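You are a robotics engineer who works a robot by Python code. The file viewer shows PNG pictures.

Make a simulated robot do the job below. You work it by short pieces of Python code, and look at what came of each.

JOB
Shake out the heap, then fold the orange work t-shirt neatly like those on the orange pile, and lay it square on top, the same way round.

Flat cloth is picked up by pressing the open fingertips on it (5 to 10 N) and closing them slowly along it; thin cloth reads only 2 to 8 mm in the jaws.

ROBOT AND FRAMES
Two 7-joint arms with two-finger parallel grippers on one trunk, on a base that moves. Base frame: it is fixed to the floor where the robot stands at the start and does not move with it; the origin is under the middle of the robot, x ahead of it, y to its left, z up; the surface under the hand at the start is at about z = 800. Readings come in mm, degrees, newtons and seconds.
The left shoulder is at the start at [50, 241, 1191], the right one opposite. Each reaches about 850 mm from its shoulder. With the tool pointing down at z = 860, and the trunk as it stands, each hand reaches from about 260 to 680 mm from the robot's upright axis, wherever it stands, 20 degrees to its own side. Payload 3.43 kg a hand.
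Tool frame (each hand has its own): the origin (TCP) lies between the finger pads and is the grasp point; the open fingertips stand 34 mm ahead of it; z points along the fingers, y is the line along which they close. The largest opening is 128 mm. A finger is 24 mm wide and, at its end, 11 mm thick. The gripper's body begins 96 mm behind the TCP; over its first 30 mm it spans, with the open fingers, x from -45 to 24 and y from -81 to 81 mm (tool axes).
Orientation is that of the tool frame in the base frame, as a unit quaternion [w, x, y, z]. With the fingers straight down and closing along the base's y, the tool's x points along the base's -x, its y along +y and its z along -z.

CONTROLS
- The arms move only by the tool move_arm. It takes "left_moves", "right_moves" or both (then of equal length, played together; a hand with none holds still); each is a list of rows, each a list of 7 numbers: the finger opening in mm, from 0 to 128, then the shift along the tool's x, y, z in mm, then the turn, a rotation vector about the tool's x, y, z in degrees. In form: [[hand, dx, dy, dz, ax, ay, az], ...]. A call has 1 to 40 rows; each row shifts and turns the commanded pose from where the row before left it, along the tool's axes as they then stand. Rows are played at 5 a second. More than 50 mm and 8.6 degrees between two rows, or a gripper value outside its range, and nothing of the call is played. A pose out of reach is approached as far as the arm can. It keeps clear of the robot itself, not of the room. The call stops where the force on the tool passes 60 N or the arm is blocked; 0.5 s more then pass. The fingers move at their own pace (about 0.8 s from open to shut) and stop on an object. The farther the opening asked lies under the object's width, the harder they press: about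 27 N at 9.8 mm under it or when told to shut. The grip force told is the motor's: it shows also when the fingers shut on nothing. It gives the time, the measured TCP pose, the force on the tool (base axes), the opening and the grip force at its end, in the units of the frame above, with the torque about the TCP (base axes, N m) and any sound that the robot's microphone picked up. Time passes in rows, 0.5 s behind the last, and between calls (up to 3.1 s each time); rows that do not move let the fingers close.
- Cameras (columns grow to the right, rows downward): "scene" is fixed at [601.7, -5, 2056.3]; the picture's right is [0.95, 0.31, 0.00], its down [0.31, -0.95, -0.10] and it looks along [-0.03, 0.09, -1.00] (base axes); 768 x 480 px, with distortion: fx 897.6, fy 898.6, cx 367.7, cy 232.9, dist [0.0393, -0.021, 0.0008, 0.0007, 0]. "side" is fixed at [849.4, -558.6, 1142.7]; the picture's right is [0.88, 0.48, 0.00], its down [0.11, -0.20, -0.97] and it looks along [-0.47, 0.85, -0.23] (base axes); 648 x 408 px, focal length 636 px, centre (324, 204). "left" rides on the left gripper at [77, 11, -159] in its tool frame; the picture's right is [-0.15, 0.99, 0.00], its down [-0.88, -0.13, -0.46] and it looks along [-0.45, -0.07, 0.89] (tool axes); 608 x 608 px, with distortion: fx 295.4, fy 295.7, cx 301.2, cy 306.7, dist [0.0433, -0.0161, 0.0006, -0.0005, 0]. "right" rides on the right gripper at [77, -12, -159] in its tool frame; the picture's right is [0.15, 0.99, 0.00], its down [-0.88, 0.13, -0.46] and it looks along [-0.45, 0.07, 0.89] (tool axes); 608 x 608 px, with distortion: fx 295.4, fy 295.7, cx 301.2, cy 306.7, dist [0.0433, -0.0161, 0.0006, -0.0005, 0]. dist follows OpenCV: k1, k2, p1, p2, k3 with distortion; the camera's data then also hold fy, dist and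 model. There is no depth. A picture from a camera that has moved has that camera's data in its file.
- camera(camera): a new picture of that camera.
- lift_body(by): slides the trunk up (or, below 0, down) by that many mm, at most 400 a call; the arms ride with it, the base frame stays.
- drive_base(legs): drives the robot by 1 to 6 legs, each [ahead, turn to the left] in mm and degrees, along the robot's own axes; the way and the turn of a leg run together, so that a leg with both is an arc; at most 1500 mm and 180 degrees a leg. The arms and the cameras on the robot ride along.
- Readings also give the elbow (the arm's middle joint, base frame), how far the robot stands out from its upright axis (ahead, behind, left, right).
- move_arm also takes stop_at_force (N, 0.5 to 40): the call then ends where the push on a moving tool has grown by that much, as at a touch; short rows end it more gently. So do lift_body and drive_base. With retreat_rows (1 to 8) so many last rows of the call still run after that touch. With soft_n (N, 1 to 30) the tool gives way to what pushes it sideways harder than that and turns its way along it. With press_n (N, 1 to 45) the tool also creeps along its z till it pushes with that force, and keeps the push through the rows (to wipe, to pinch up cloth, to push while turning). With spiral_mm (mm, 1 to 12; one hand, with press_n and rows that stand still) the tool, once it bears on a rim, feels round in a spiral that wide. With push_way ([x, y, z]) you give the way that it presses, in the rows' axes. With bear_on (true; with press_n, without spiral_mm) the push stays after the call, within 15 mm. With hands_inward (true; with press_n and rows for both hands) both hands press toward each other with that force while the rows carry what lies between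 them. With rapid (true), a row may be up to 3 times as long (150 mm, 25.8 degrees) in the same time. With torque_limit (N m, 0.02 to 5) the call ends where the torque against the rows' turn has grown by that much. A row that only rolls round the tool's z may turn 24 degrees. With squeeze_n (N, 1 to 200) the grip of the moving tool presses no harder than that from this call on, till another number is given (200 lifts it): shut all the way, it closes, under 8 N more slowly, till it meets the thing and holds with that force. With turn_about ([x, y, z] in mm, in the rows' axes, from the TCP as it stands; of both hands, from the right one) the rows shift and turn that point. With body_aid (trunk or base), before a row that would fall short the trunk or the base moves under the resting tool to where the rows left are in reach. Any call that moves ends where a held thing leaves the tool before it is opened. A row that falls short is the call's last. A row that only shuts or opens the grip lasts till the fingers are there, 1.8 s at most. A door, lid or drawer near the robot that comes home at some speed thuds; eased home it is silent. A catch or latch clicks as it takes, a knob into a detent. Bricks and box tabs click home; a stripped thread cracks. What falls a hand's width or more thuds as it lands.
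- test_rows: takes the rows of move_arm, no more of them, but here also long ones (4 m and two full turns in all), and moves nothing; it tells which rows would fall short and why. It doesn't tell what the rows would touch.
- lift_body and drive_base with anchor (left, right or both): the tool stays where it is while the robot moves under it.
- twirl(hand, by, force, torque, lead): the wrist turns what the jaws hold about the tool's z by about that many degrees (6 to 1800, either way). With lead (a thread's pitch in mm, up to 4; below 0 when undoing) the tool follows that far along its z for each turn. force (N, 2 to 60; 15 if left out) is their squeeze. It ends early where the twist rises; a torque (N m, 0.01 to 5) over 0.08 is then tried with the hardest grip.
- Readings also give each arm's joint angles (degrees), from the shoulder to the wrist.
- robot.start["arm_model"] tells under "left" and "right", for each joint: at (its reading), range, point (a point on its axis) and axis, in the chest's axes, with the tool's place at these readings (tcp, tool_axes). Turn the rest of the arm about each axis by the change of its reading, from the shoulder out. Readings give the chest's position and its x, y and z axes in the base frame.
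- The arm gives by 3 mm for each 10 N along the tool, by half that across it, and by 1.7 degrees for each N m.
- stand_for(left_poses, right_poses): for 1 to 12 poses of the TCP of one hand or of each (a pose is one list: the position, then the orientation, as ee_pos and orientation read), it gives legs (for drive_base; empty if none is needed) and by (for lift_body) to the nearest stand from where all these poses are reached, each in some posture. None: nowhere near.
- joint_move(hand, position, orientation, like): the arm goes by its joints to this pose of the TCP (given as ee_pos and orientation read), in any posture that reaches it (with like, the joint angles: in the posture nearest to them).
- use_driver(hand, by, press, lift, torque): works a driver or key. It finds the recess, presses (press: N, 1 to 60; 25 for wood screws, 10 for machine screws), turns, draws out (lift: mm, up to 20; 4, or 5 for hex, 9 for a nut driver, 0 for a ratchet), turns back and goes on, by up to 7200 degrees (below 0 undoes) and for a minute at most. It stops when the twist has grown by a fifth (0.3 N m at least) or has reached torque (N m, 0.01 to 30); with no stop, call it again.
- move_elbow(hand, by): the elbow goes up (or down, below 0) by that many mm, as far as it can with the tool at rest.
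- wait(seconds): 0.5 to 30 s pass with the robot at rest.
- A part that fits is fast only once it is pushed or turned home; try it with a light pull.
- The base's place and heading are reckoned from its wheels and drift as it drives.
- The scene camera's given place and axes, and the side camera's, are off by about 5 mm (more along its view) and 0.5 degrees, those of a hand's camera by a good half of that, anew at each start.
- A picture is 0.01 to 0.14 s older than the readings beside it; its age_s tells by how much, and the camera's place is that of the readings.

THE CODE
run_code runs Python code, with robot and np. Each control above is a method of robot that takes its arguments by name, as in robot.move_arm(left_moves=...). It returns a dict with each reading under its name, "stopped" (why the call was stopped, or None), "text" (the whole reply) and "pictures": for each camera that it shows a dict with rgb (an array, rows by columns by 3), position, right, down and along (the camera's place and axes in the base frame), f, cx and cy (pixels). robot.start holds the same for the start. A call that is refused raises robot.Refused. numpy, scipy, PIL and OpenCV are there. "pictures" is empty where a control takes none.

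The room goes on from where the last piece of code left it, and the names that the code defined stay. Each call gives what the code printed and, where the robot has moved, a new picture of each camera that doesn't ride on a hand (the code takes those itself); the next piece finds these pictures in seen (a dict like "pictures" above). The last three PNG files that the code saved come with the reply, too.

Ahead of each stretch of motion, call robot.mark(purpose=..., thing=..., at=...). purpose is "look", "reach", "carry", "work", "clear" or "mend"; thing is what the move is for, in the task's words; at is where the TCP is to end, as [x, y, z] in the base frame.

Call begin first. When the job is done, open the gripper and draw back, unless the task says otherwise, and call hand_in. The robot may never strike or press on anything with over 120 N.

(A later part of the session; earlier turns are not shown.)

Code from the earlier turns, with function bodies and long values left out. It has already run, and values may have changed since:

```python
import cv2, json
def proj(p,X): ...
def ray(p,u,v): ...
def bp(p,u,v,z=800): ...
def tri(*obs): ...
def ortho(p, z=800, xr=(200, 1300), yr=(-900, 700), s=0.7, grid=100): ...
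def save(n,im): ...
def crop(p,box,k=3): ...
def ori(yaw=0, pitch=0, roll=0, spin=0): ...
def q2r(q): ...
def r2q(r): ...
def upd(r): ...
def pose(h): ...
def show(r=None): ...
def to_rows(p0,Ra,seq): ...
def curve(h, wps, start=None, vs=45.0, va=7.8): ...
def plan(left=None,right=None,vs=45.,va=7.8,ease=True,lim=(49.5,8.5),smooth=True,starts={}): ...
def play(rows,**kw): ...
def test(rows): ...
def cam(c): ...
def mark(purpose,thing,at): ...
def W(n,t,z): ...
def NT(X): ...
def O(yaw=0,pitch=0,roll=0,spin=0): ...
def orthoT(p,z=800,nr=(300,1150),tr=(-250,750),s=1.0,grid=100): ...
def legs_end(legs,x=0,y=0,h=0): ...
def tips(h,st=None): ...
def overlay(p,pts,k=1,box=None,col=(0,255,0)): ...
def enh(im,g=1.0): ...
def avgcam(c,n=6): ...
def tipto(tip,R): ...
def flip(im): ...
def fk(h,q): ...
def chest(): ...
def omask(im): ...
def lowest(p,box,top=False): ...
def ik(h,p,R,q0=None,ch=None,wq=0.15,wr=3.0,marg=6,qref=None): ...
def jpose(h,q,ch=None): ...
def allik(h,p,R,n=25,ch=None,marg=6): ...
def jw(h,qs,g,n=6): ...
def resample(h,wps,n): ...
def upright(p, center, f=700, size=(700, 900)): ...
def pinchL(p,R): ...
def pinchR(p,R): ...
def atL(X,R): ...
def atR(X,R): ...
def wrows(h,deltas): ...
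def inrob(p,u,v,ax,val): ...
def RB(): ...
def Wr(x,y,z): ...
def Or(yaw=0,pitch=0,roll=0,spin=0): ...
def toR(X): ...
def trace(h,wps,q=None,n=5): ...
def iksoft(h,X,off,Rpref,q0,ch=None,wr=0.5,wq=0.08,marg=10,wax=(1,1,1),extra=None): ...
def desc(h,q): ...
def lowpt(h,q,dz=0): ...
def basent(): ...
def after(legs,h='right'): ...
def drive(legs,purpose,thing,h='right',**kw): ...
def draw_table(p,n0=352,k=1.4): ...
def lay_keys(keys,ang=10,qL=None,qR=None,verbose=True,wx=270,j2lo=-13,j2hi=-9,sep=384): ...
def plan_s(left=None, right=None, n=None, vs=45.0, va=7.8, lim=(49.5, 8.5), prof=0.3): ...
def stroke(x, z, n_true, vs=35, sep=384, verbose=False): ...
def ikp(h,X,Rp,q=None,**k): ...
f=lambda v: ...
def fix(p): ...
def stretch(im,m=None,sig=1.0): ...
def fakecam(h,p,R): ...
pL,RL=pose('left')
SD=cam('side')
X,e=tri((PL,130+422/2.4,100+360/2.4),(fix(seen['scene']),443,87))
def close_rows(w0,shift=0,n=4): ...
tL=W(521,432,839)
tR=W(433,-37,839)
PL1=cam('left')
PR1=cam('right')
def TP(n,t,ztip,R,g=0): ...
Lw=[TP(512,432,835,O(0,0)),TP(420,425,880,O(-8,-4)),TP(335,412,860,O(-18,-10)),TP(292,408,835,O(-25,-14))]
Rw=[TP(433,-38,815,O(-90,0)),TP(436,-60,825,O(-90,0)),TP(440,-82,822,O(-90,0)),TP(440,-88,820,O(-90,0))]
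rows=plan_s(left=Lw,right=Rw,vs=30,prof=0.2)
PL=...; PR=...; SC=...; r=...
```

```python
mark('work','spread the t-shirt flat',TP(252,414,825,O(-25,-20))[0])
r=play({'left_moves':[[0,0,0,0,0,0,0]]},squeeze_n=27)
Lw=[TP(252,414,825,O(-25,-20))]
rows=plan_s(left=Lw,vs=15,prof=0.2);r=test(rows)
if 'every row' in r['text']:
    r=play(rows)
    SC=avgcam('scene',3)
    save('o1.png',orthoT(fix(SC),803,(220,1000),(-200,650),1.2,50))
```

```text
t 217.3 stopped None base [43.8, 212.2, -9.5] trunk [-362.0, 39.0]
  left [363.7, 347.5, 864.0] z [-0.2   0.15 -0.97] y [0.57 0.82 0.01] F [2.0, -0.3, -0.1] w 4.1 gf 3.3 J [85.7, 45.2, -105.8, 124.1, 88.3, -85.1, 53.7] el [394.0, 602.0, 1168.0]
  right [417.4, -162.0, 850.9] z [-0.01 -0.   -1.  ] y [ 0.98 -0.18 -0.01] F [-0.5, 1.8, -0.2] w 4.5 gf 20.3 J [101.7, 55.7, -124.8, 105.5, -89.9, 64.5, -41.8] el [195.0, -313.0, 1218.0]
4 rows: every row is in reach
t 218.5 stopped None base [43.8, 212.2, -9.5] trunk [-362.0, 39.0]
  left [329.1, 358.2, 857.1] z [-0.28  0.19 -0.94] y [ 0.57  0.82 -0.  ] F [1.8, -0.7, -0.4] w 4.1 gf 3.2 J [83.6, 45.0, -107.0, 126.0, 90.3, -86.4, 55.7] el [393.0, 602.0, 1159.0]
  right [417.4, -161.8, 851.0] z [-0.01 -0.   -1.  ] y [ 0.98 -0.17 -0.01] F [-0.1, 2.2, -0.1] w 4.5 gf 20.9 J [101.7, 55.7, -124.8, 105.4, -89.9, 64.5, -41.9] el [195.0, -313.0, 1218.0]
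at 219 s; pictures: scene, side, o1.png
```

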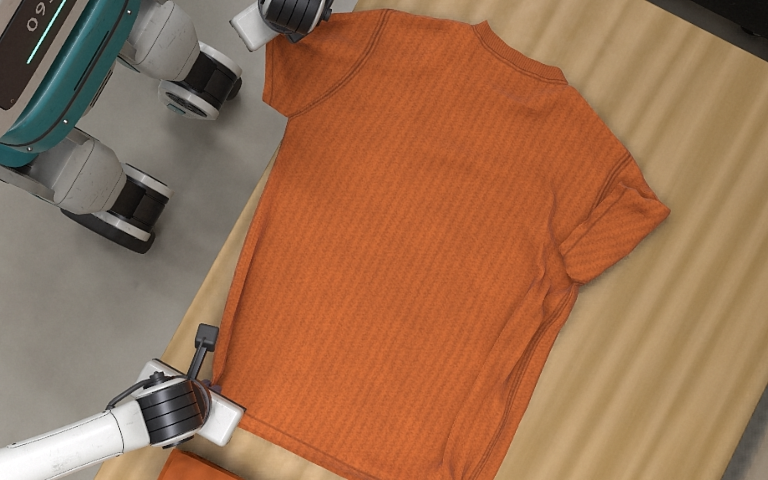

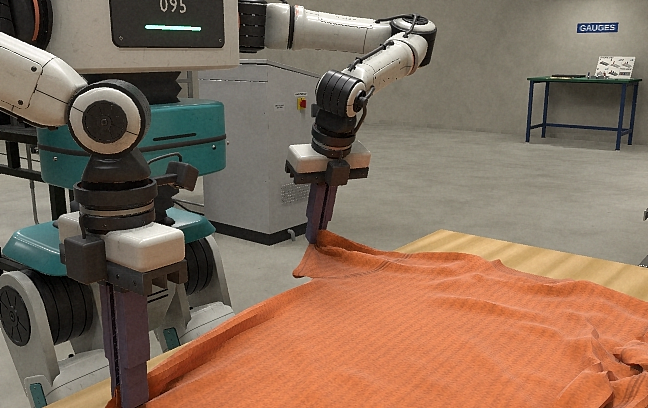

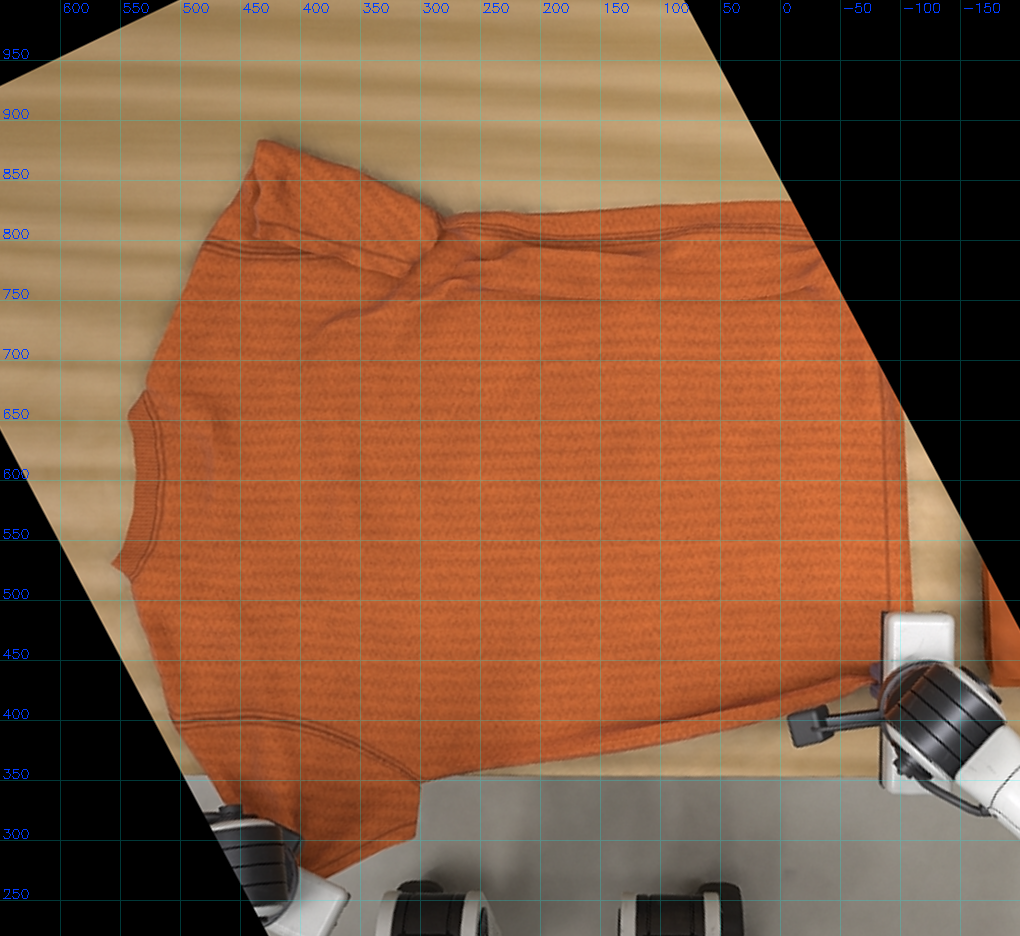

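```python
r=play({'left_moves':[[0,0,0,0,0,0,0]]},squeeze_n=200)
print(r['text'][-300:])
```

```text
t 218.8 stopped None base [43.8, 212.2, -9.5] trunk [-362.0, 39.0]
  left [329.2, 358.1, 857.2] z [-0.28  0.19 -0.94] y [ 0.57  0.82 -0.  ] F [2.0, -0.7, -0.4] w 4.1 gf 3.8 J [83.6, 45.1, -106.9, 125.9, 90.4, -86.4, 55.6] el [393.0, 602.0, 1159.0]
  right [417.4, -161.9, 850.9] z [-0.01 -0.   -1.  ] y [ 0.98 -0.18 -0.01] F [-0.2, 2.2, -0.1] w 4.5 gf 20.5 J [101.7, 55.7, -124.8, 105.4, -89.9, 64.5, -41.9] el [195.0, -313.0, 1218.0]
about the tool's z of: [220.0, -110.0]
trunk travel left (down, up): [-362.0, 39.0]
robot x, y, heading: [43.8, 212.2, -9.5]
stands out: [500.0, 280.0, 510.0, 560.0]
chest position: [42.5, 207.7, 1191.1]
chest axes: [[0.9862, -0.1655, 0.0], [0.1655, 0.9862, 0.0], [0.0, -0.0001, 1.0]]
stops so far: 1
at 219 s; pictures: scene, side
```

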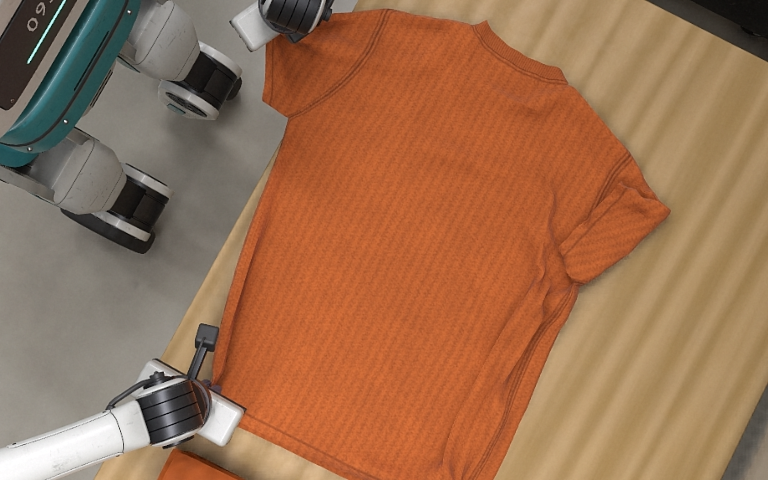

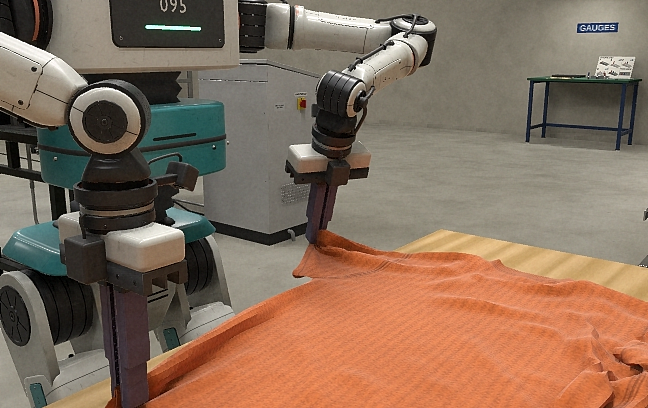

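```python
SC=avgcam('scene',8)
def wale(p,n,t,z=804,hw=(50,60)):
    im=orthoT(p,z,(n-hw[0],n+hw[0]),(t-hw[1],t+hw[1]),2.0,0)[...,0].astype(np.float32)
    im=im-cv2.GaussianBlur(im,(0,0),14);H,Wd=im.shape;w=np.outer(np.hanning(H),np.hanning(Wd))
    F=np.abs(np.fft.fftshift(np.fft.fft2(im*w,(2048,2048))));fy,fx=np.meshgrid(*[np.fft.fftshift(np.fft.fftfreq(2048,0.5))]*2,indexing='ij')
    m=(fy>1/18)&(fy<1/8)&(np.abs(fx)<0.3*fy);i=np.argmax(F*m);return np.degrees(np.arctan2(fx.flat[i],fy.flat[i])),1/np.hypot(fx.flat[i],fy.flat[i])
for n in(700,600,500): print(n,[(t,*np.round(wale(fix(SC),n,t),1).tolist()) for t in(440,330,220,110,0)])
save('o1.png',stretch(orthoT(fix(SC),804,(300,920),(-150,600),1.6,0),sig=1.5))
```

```text
700 [(440, -1.4, 12.5), (330, 0.0, 12.2), (220, 1.4, 12.6), (110, 0.0, 12.8), (0, 0.7, 12.5)]
600 [(440, -0.7, 12.5), (330, -0.7, 12.6), (220, 1.4, 12.8), (110, 1.4, 12.8), (0, 2.1, 12.5)]
500 [(440, 0.0, 12.0), (330, -1.4, 12.6), (220, 1.4, 12.8), (110, 3.5, 12.5), (0, 2.1, 12.3)]
at 219 s; pictures: o1.png
```

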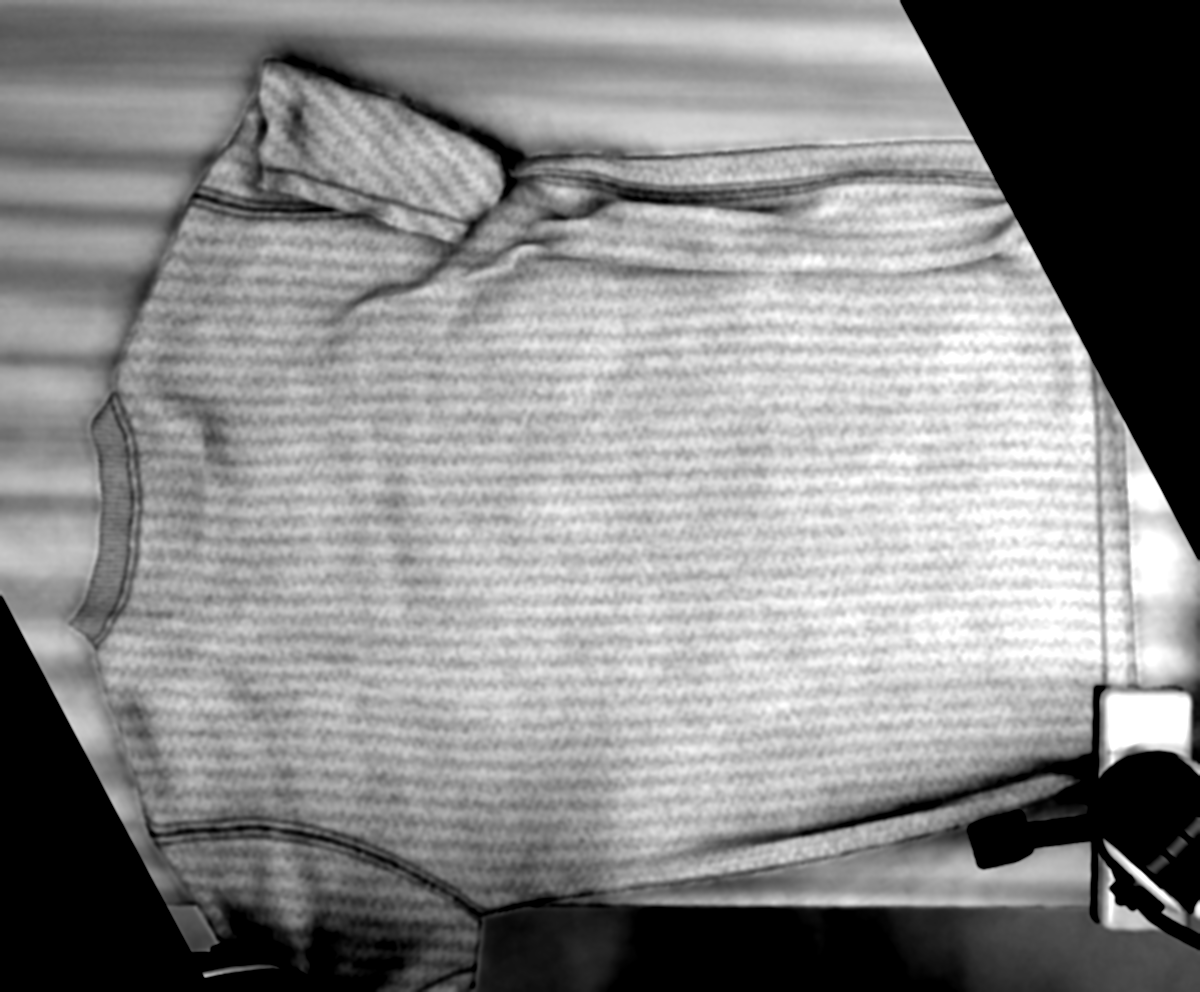

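```python
Lw=[];Rw=[]
for a in(30,60,90,120,150,172):
    ar=np.radians(a);u=a/180
    Lw.append(TP(452-(200-4*u)*np.cos(ar),416+5*np.sin(ar),815+172*np.sin(ar)**0.9-8*u*u,O(-25-35*u,-20+30*u)))
    Rw.append(TP(472-32*np.cos(ar),-89,818+26*np.sin(ar),O(-90,0)))
for l,r_ in zip(Lw,Rw): print(NT(l[0]+l[1].apply([0,0,34])).round(),NT(r_[0]+r_[1].apply([0,0,34])).round())
rows=plan_s(left=Lw,right=Rw,vs=36,prof=0.2);r=test(rows)
if 'every row' in r['text']:
    mark('work','fold the near side of the t-shirt',Lw[-1][0]);r=play(rows)
    SC=avgcam('scene',3);PL=cam('left');PR=cam('right')
    save('o1.png',orthoT(fix(SC),808,(300,950),(-200,650),1.2,50))
    save('a.png',np.hstack([crop(x,(0,0,608,420),1.4) for x in(PL,PR)]))
```

```text
[279. 418. 907.] [444. -89. 831.]
[353. 420. 965.] [456. -89. 841.]
[452. 421. 985.] [472. -89. 844.]
[551. 420. 963.] [488. -89. 841.]
[622. 418. 902.] [500. -89. 831.]
[646. 417. 837.] [504. -89. 822.]
19 rows: every row is in reach
t 223.1 stopped None base [43.8, 212.2, -9.5] trunk [-362.0, 39.0]
  left [706.0, 304.7, 870.3] z [ 0.06 -0.13 -0.99] y [0.93 0.37 0.  ] F [-0.5, 0.0, 0.1] w 4.1 gf 3.5 J [82.2, 22.2, -92.2, 46.5, 92.9, -74.2, -34.8] el [435.9, 486.0, 1150.0]
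  right [480.8, -174.5, 855.5] z [-0.  0. -1.] y [ 0.99 -0.17 -0.  ] F [1.0, 1.1, 0.0] w 4.5 gf 20.5 J [98.9, 47.9, -121.5, 89.6, -83.1, 65.3, -51.5] el [232.0, -290.0, 1215.0]
at 223 s; pictures: scene, side, o1.png, a.png
```

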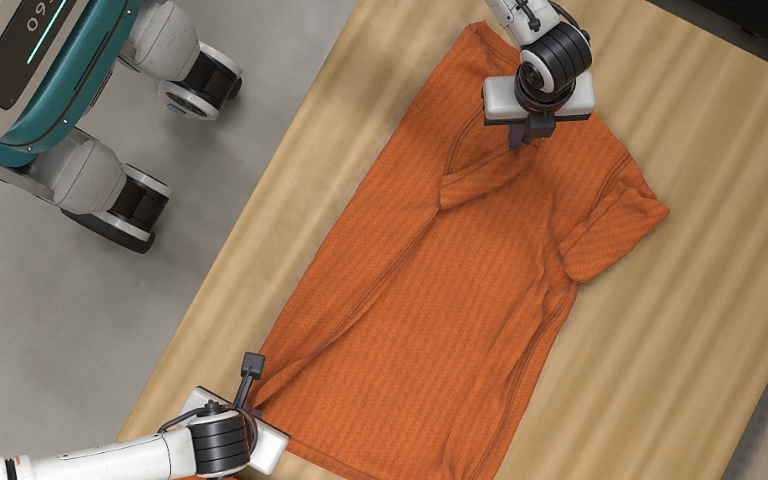

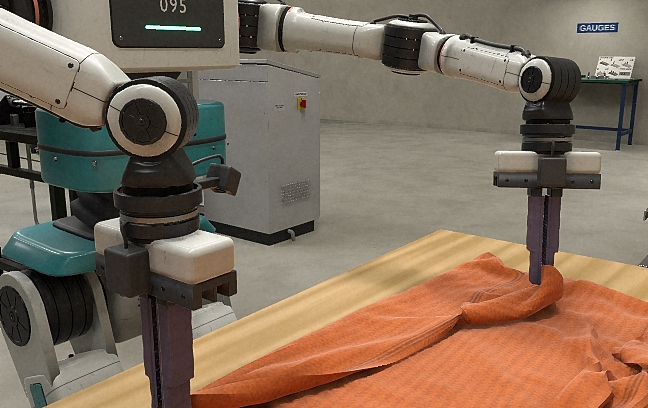

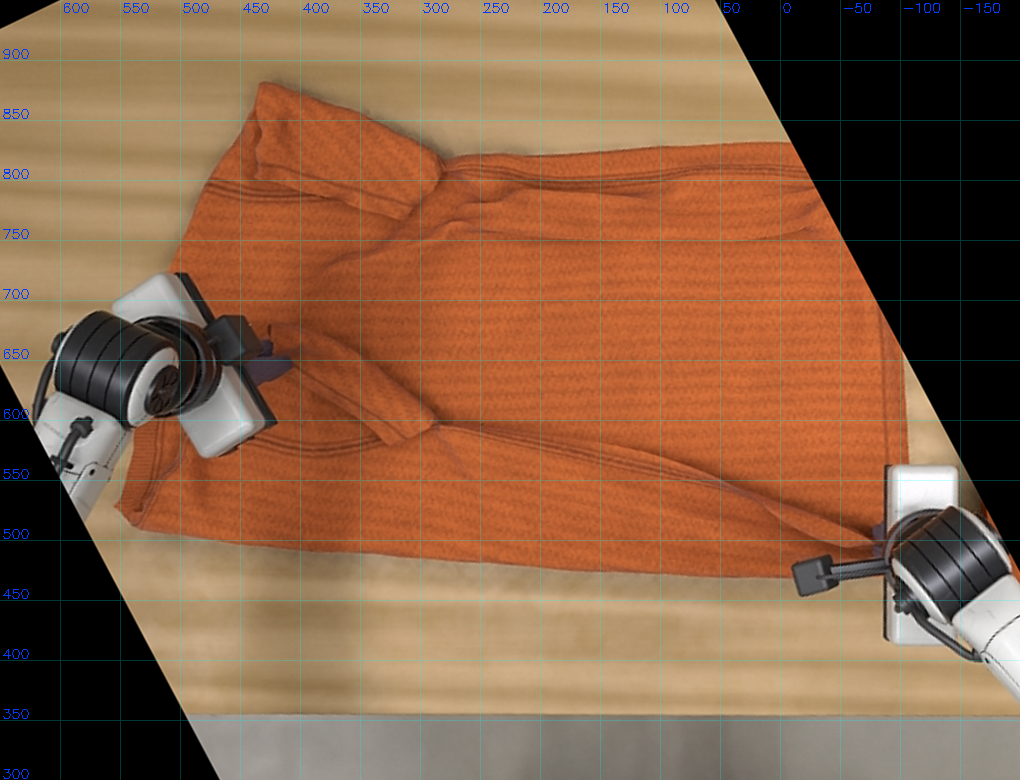

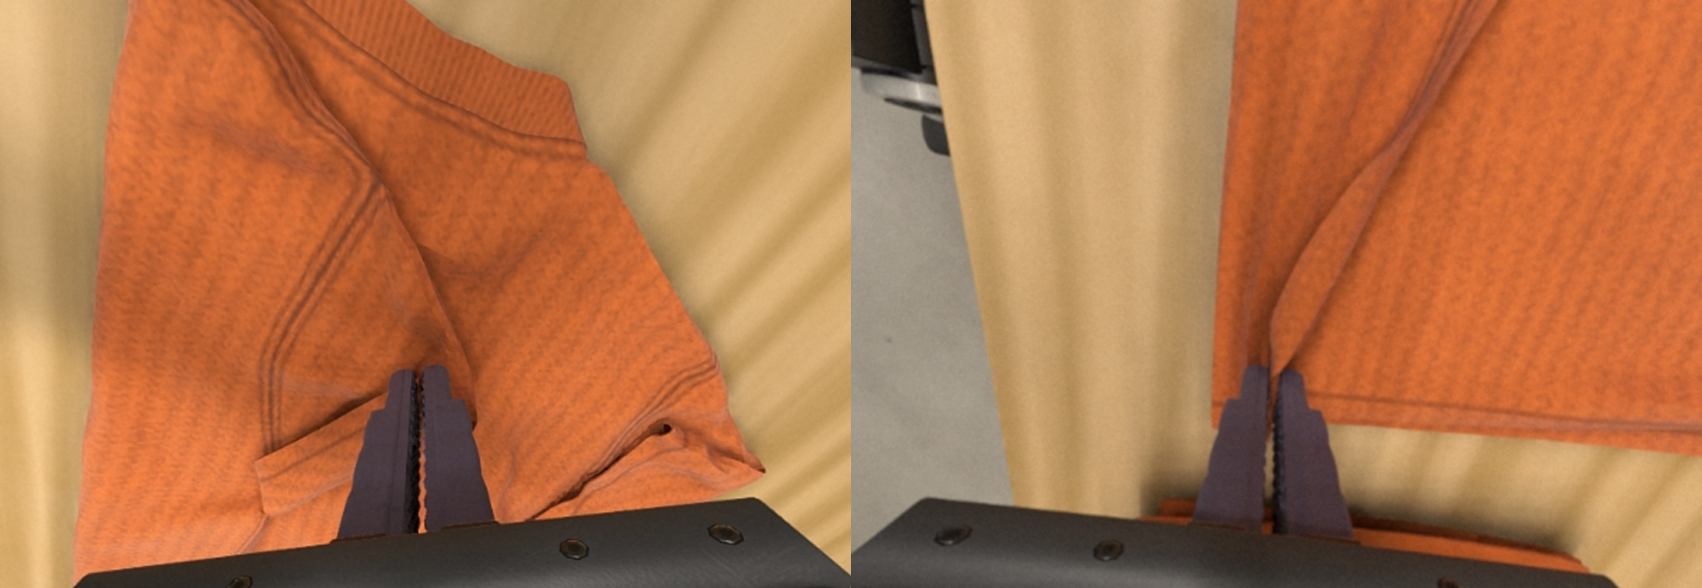

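```python
Lw=[TP(600,418,905,O(-50,6)),TP(510,418,975,O(-30,0)),TP(425,416,965,O(-15,-10)),TP(400,416,940,O(-10,-14))]
rows=plan_s(left=Lw,vs=38,prof=0.2);r=test(rows)
if 'every row' in r['text']:
    mark('mend','fold the near side of the t-shirt',Lw[-1][0]);r=play(rows)
    SC=avgcam('scene',3);PL=cam('left');SD=cam('side')
    save('o1.png',orthoT(fix(SC),808,(300,950),(-200,650),1.2,50))
    save('a.png',np.hstack([crop(PL,(0,0,608,420),1.4),crop(SD,(250,110,600,408),588/298)[:588]]))
```

```text
11 rows: every row is in reach
t 225.8 stopped None base [43.8, 212.2, -9.5] trunk [-362.0, 39.0]
  left [474.2, 340.2, 973.2] z [-0.23  0.08 -0.97] y [ 0.34  0.94 -0.  ] F [1.0, -0.1, 0.0] w 4.1 gf 3.0 J [95.3, 43.0, -94.8, 102.2, 104.3, -97.4, 49.0] el [400.0, 592.0, 1211.0]
  right [481.0, -174.6, 855.6] z [ 0.  0. -1.] y [ 0.99 -0.17 -0.  ] F [0.9, 1.1, -0.2] w 4.5 gf 20.4 J [98.7, 48.0, -121.1, 89.6, -83.3, 65.5, -51.4] el [232.0, -291.0, 1214.0]
at 226 s; pictures: scene, side, o1.png, a.png
```

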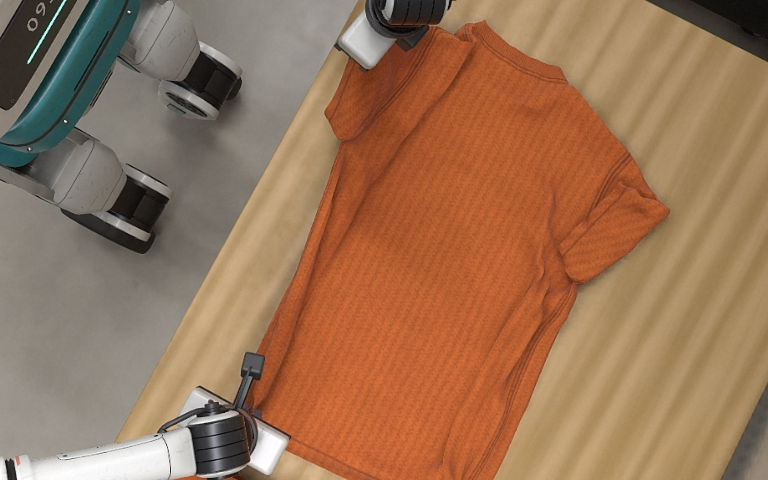

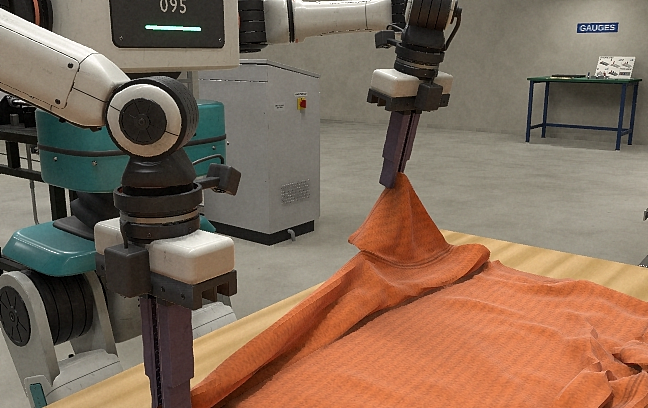

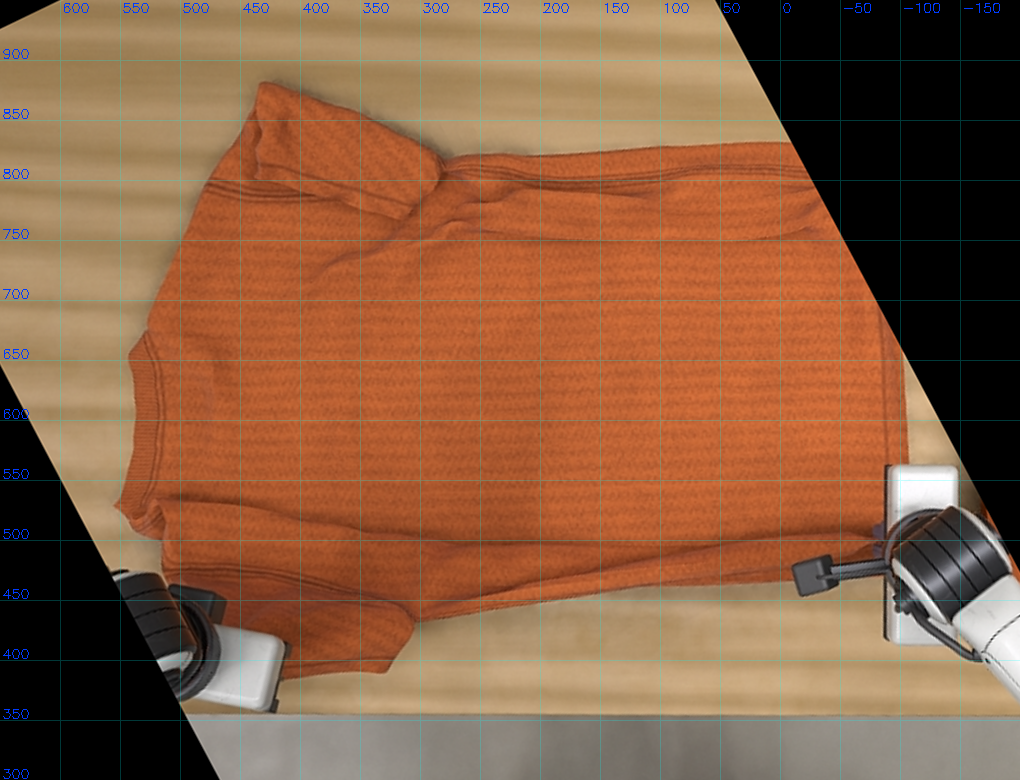

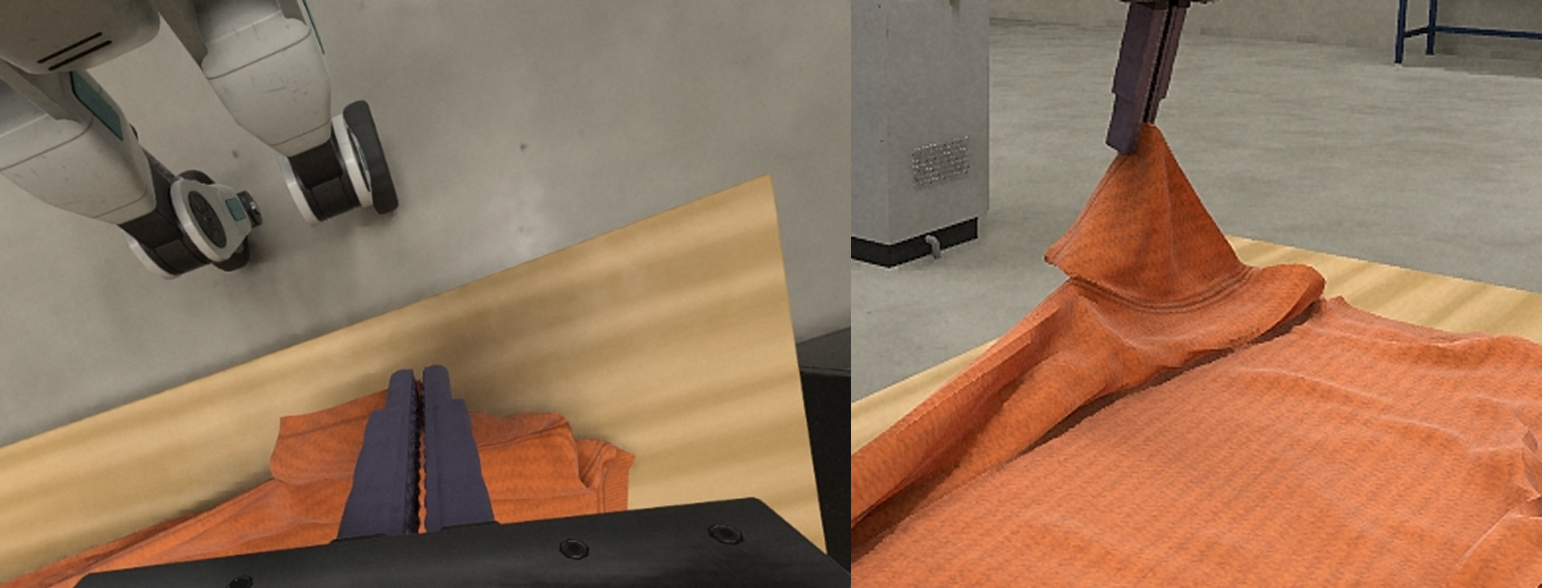

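```python
import inspect
SC=avgcam('scene');SD=avgcam('side');CL=avgcam('left')
save('a.png',enh(orthoT(fix(SC),z=810,nr=(250,1000),tr=(-250,650),s=1.2)))
save('b.png',crop(SD,(0,0,648,408),2))
save('c.png',crop(CL,(0,0,608,608),1.5))
show()
```

```text
t 225.8 stopped None base [43.8, 212.2, -9.5] trunk [-362.0, 39.0]
  left [474.2, 340.2, 973.2] z [-0.23  0.08 -0.97] y [ 0.34  0.94 -0.  ] F [1.0, -0.1, 0.0] w 4.1 gf 3.0 J [95.3, 43.0, -94.8, 102.2, 104.3, -97.4, 49.0] el [400.0, 592.0, 1211.0]
  right [481.0, -174.6, 855.6] z [ 0.  0. -1.] y [ 0.99 -0.17 -0.  ] F [0.9, 1.1, -0.2] w 4.5 gf 20.4 J [98.7, 48.0, -121.1, 89.6, -83.3, 65.5, -51.4] el [232.0, -291.0, 1214.0]
at 227 s; pictures: a.png, b.png, c.png
```

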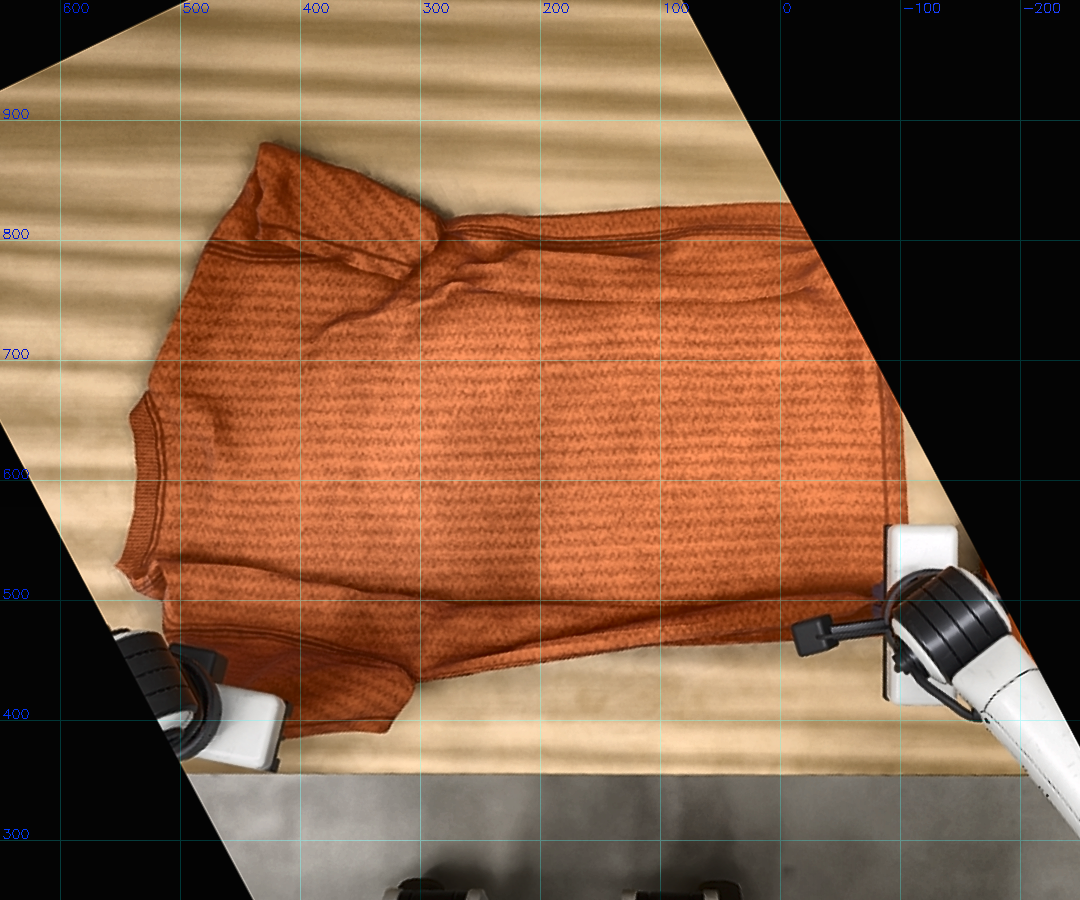

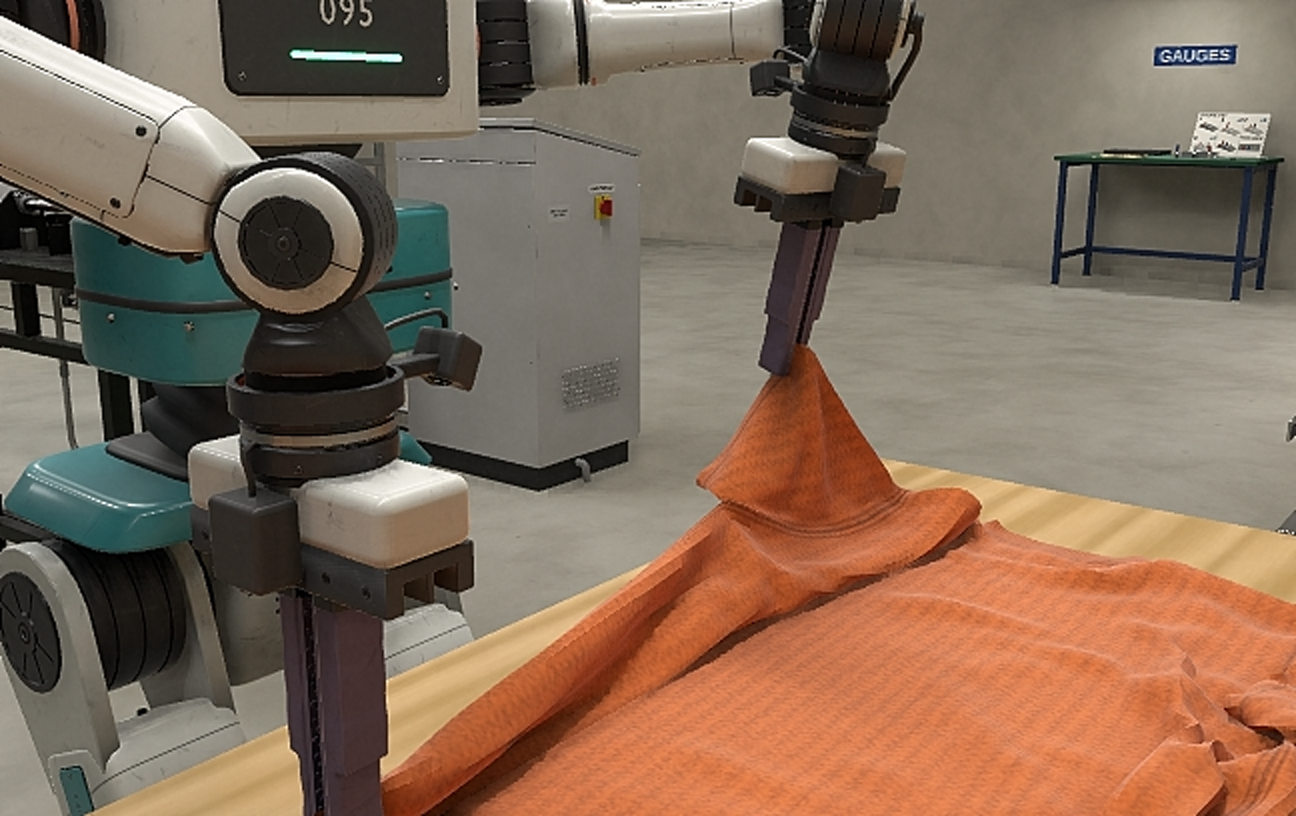

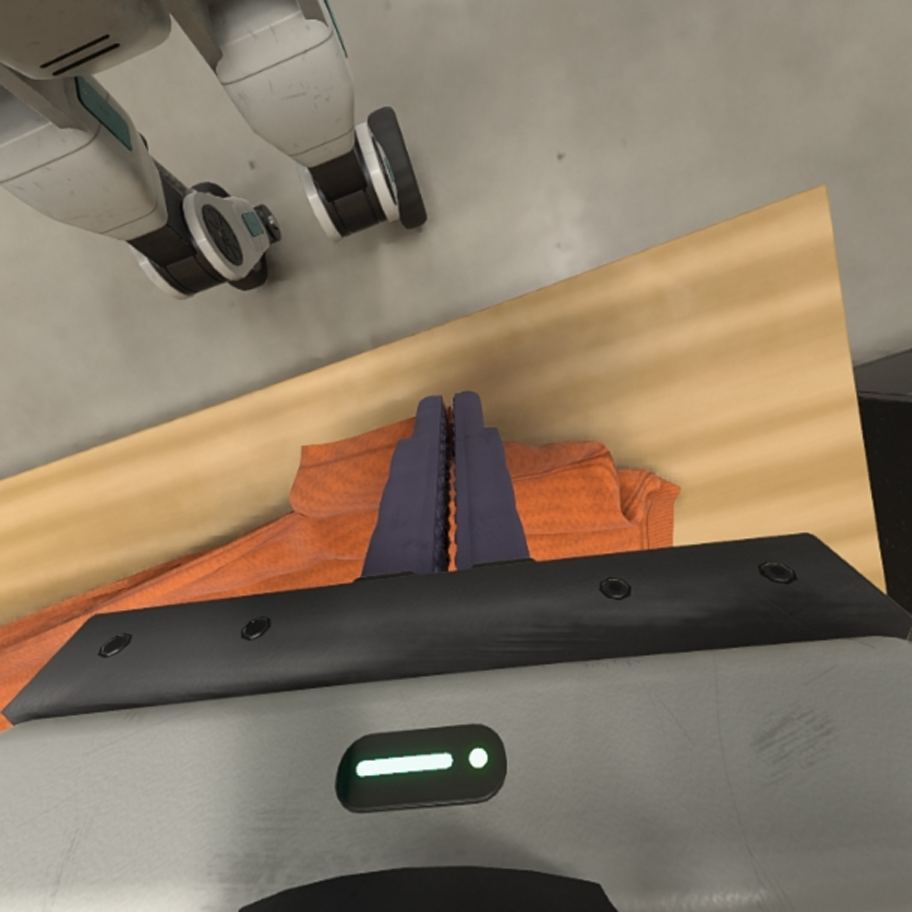

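```python
wp=[TP(300,414,925,O(-10,-20))]
rows=plan_s(left=wp,vs=25);test(rows)
mark('mend','orange work t-shirt: unroll the pleat at the near shoulder',wp[-1][0])
play(rows)
SC=avgcam('scene');SD=avgcam('side');CL=avgcam('left')
save('a.png',enh(orthoT(fix(SC),z=810,nr=(250,1000),tr=(-250,650),s=1.2)))
save('b.png',crop(SD,(0,0,648,408),2))
save('c.png',crop(CL,(0,0,608,608),1.5))
```

```text
6 rows: every row is in reach
t 228.3 stopped None base [43.8, 212.2, -9.5] trunk [-362.0, 39.0]
  left [377.4, 352.3, 957.3] z [-0.32  0.12 -0.94] y [ 0.35  0.94 -0.  ] F [0.7, 1.0, -0.2] w 4.1 gf 3.0 J [93.9, 48.4, -96.8, 119.9, 107.6, -95.2, 60.7] el [385.0, 617.0, 1203.0]
  right [480.9, -174.4, 855.6] z [-0.  0. -1.] y [ 0.99 -0.17 -0.  ] F [0.5, 1.7, 0.9] w 4.5 gf 20.8 J [98.7, 48.0, -121.1, 89.6, -83.3, 65.5, -51.5] el [232.0, -291.0, 1214.0]
at 229 s; pictures: scene, side, a.png, b.png, c.png
```

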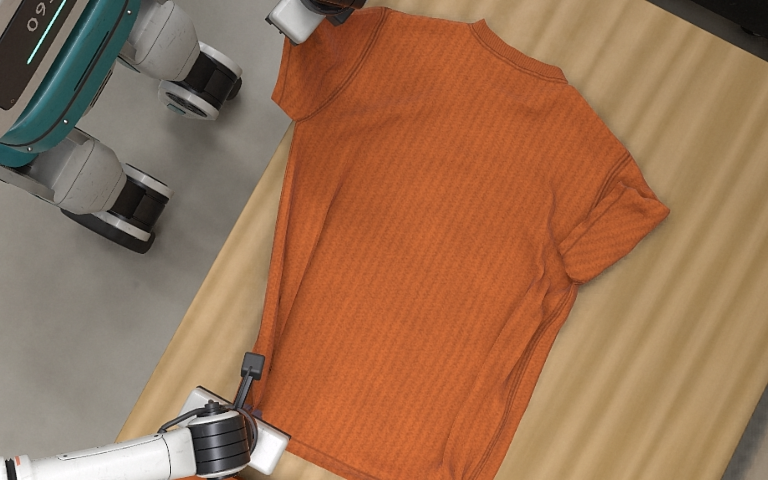

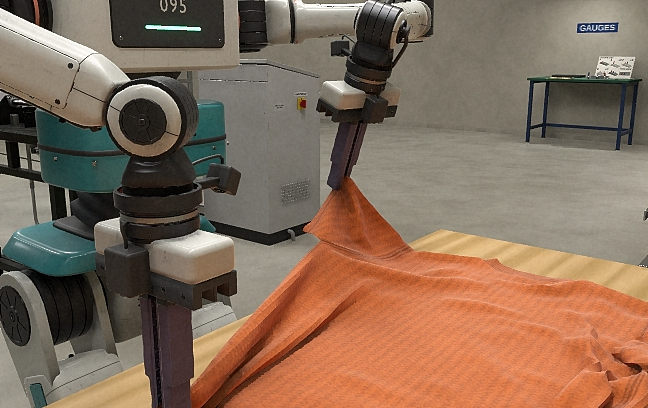

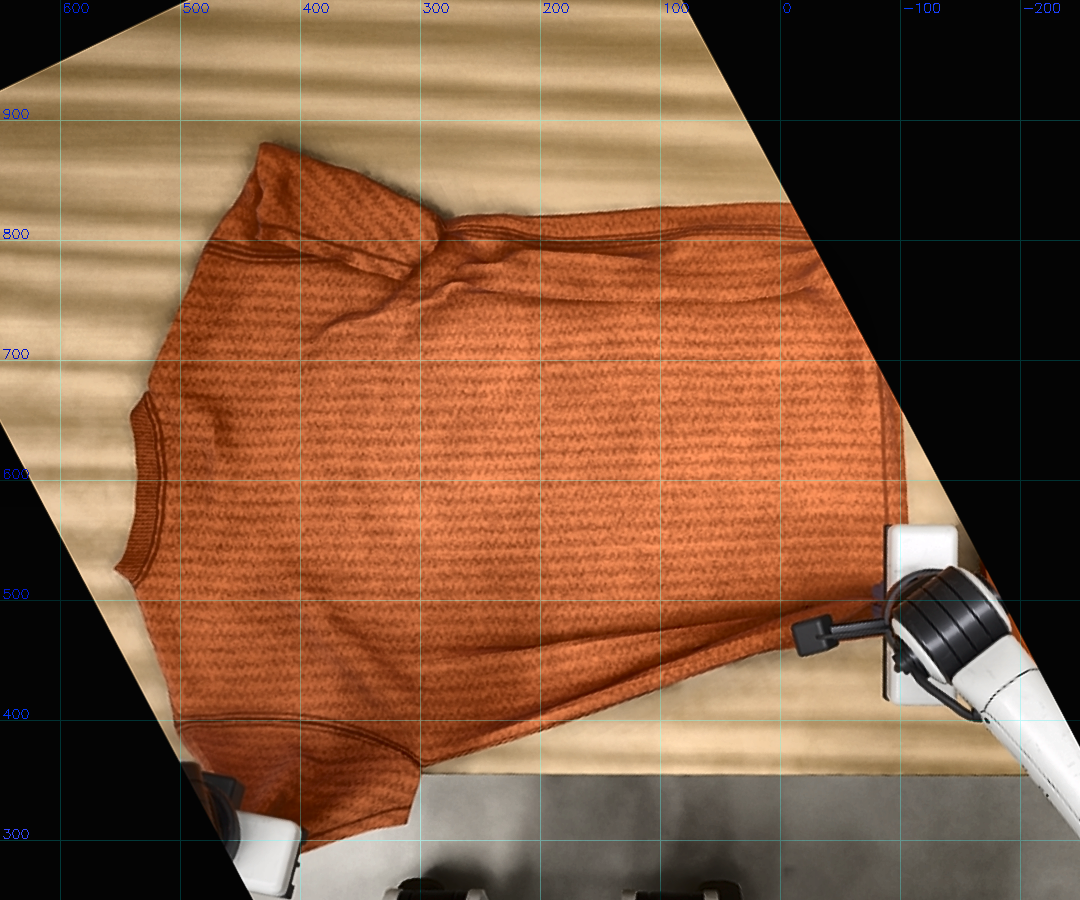

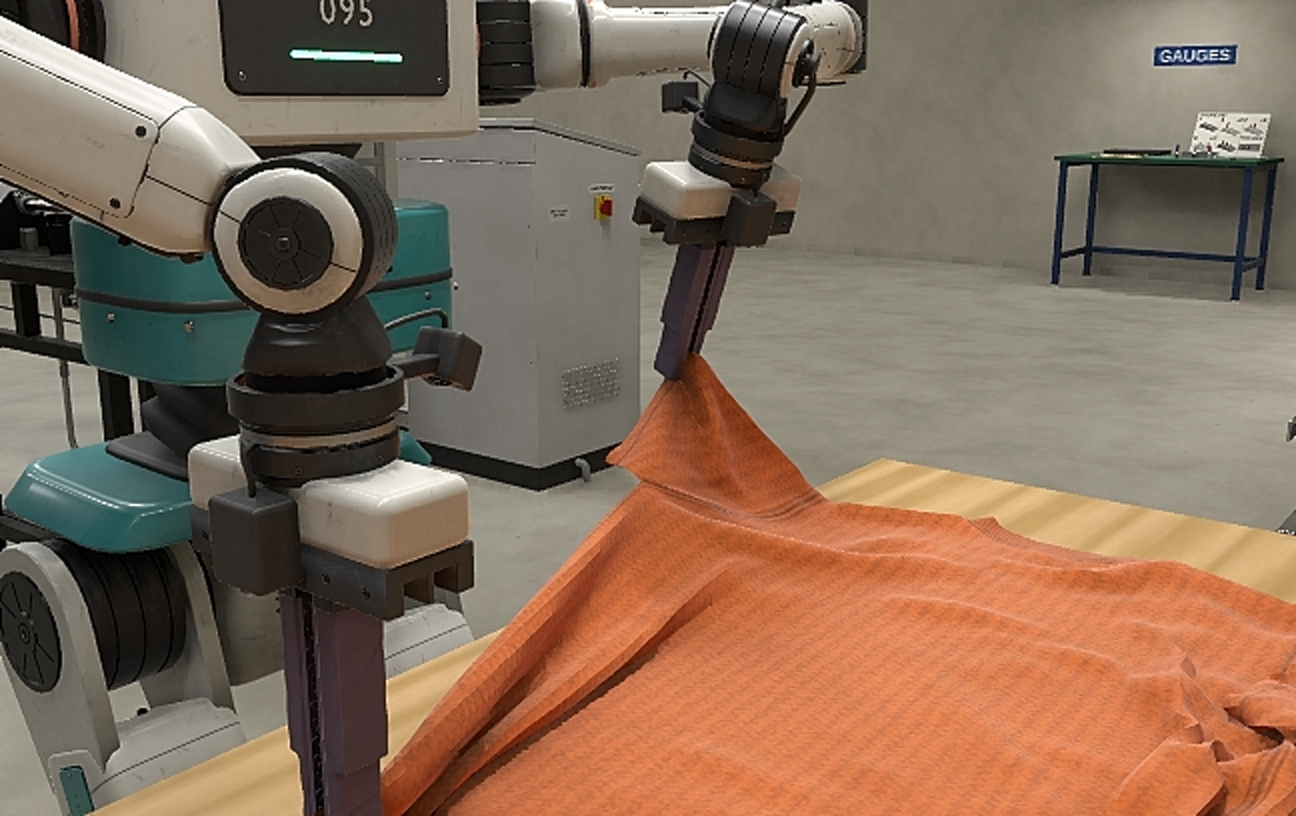

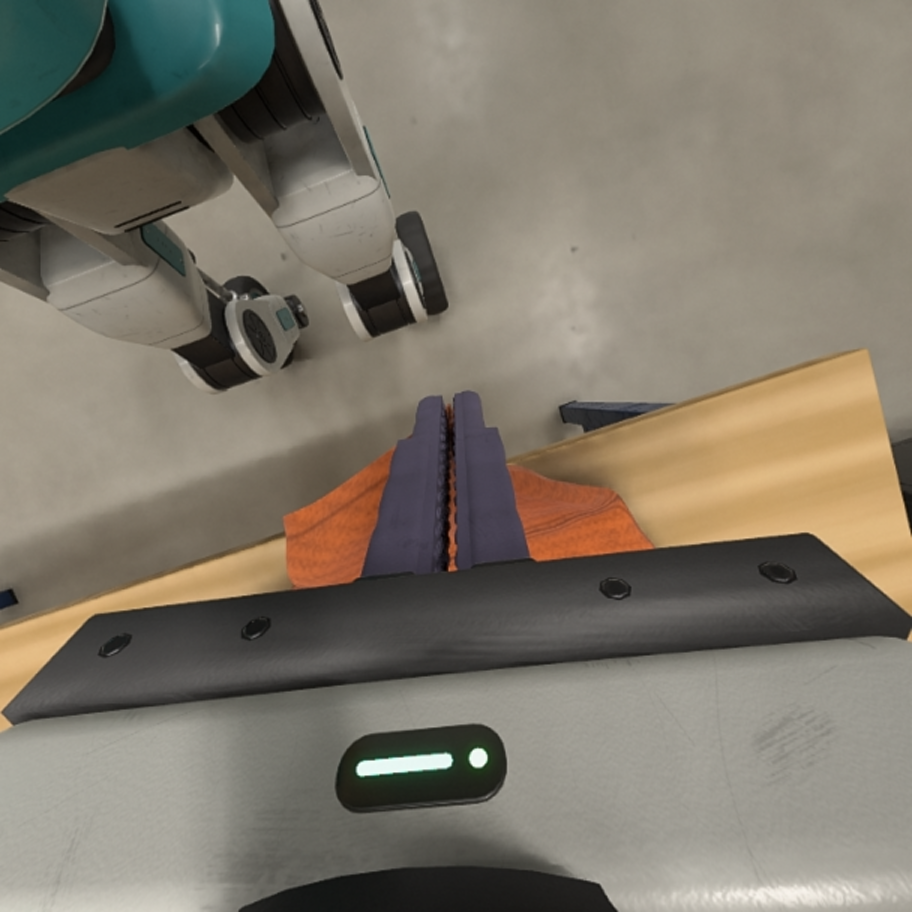

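```python
wp=[TP(375,414,975,O(-10,-12)),TP(450,414,985,O(-10,-5)),TP(545,414,900,O(-10,5))]
rows=plan_s(left=wp,vs=32);test(rows)
mark('work','orange work t-shirt: fold the near side in',wp[-1][0])
play(rows)
SC=avgcam('scene');SD=avgcam('side');CL=avgcam('left')
save('a.png',enh(orthoT(fix(SC),z=810,nr=(250,1000),tr=(-250,650),s=1.2)))
save('b.png',crop(SD,(0,0,648,408),2))
save('c.png',crop(CL,(0,0,608,608),1.5))
```

```text
13 rows: every row is in reach
t 231.5 stopped None base [43.8, 212.2, -9.5] trunk [-362.0, 39.0]
  left [605.4, 316.5, 933.9] z [ 0.08 -0.03 -1.  ] y [0.34 0.94 0.  ] F [1.0, -0.3, -0.3] w 4.1 gf 2.7 J [91.7, 38.0, -96.2, 87.2, 88.5, -81.1, 39.1] el [414.0, 568.0, 1195.0]
  right [481.0, -174.4, 855.6] z [ 0.  0. -1.] y [ 0.99 -0.17 -0.  ] F [-0.3, 1.7, -1.1] w 4.5 gf 20.1 J [98.8, 48.0, -121.1, 89.7, -83.3, 65.6, -51.4] el [232.0, -291.0, 1213.0]
at 232 s; pictures: scene, side, a.png, b.png, c.png
```

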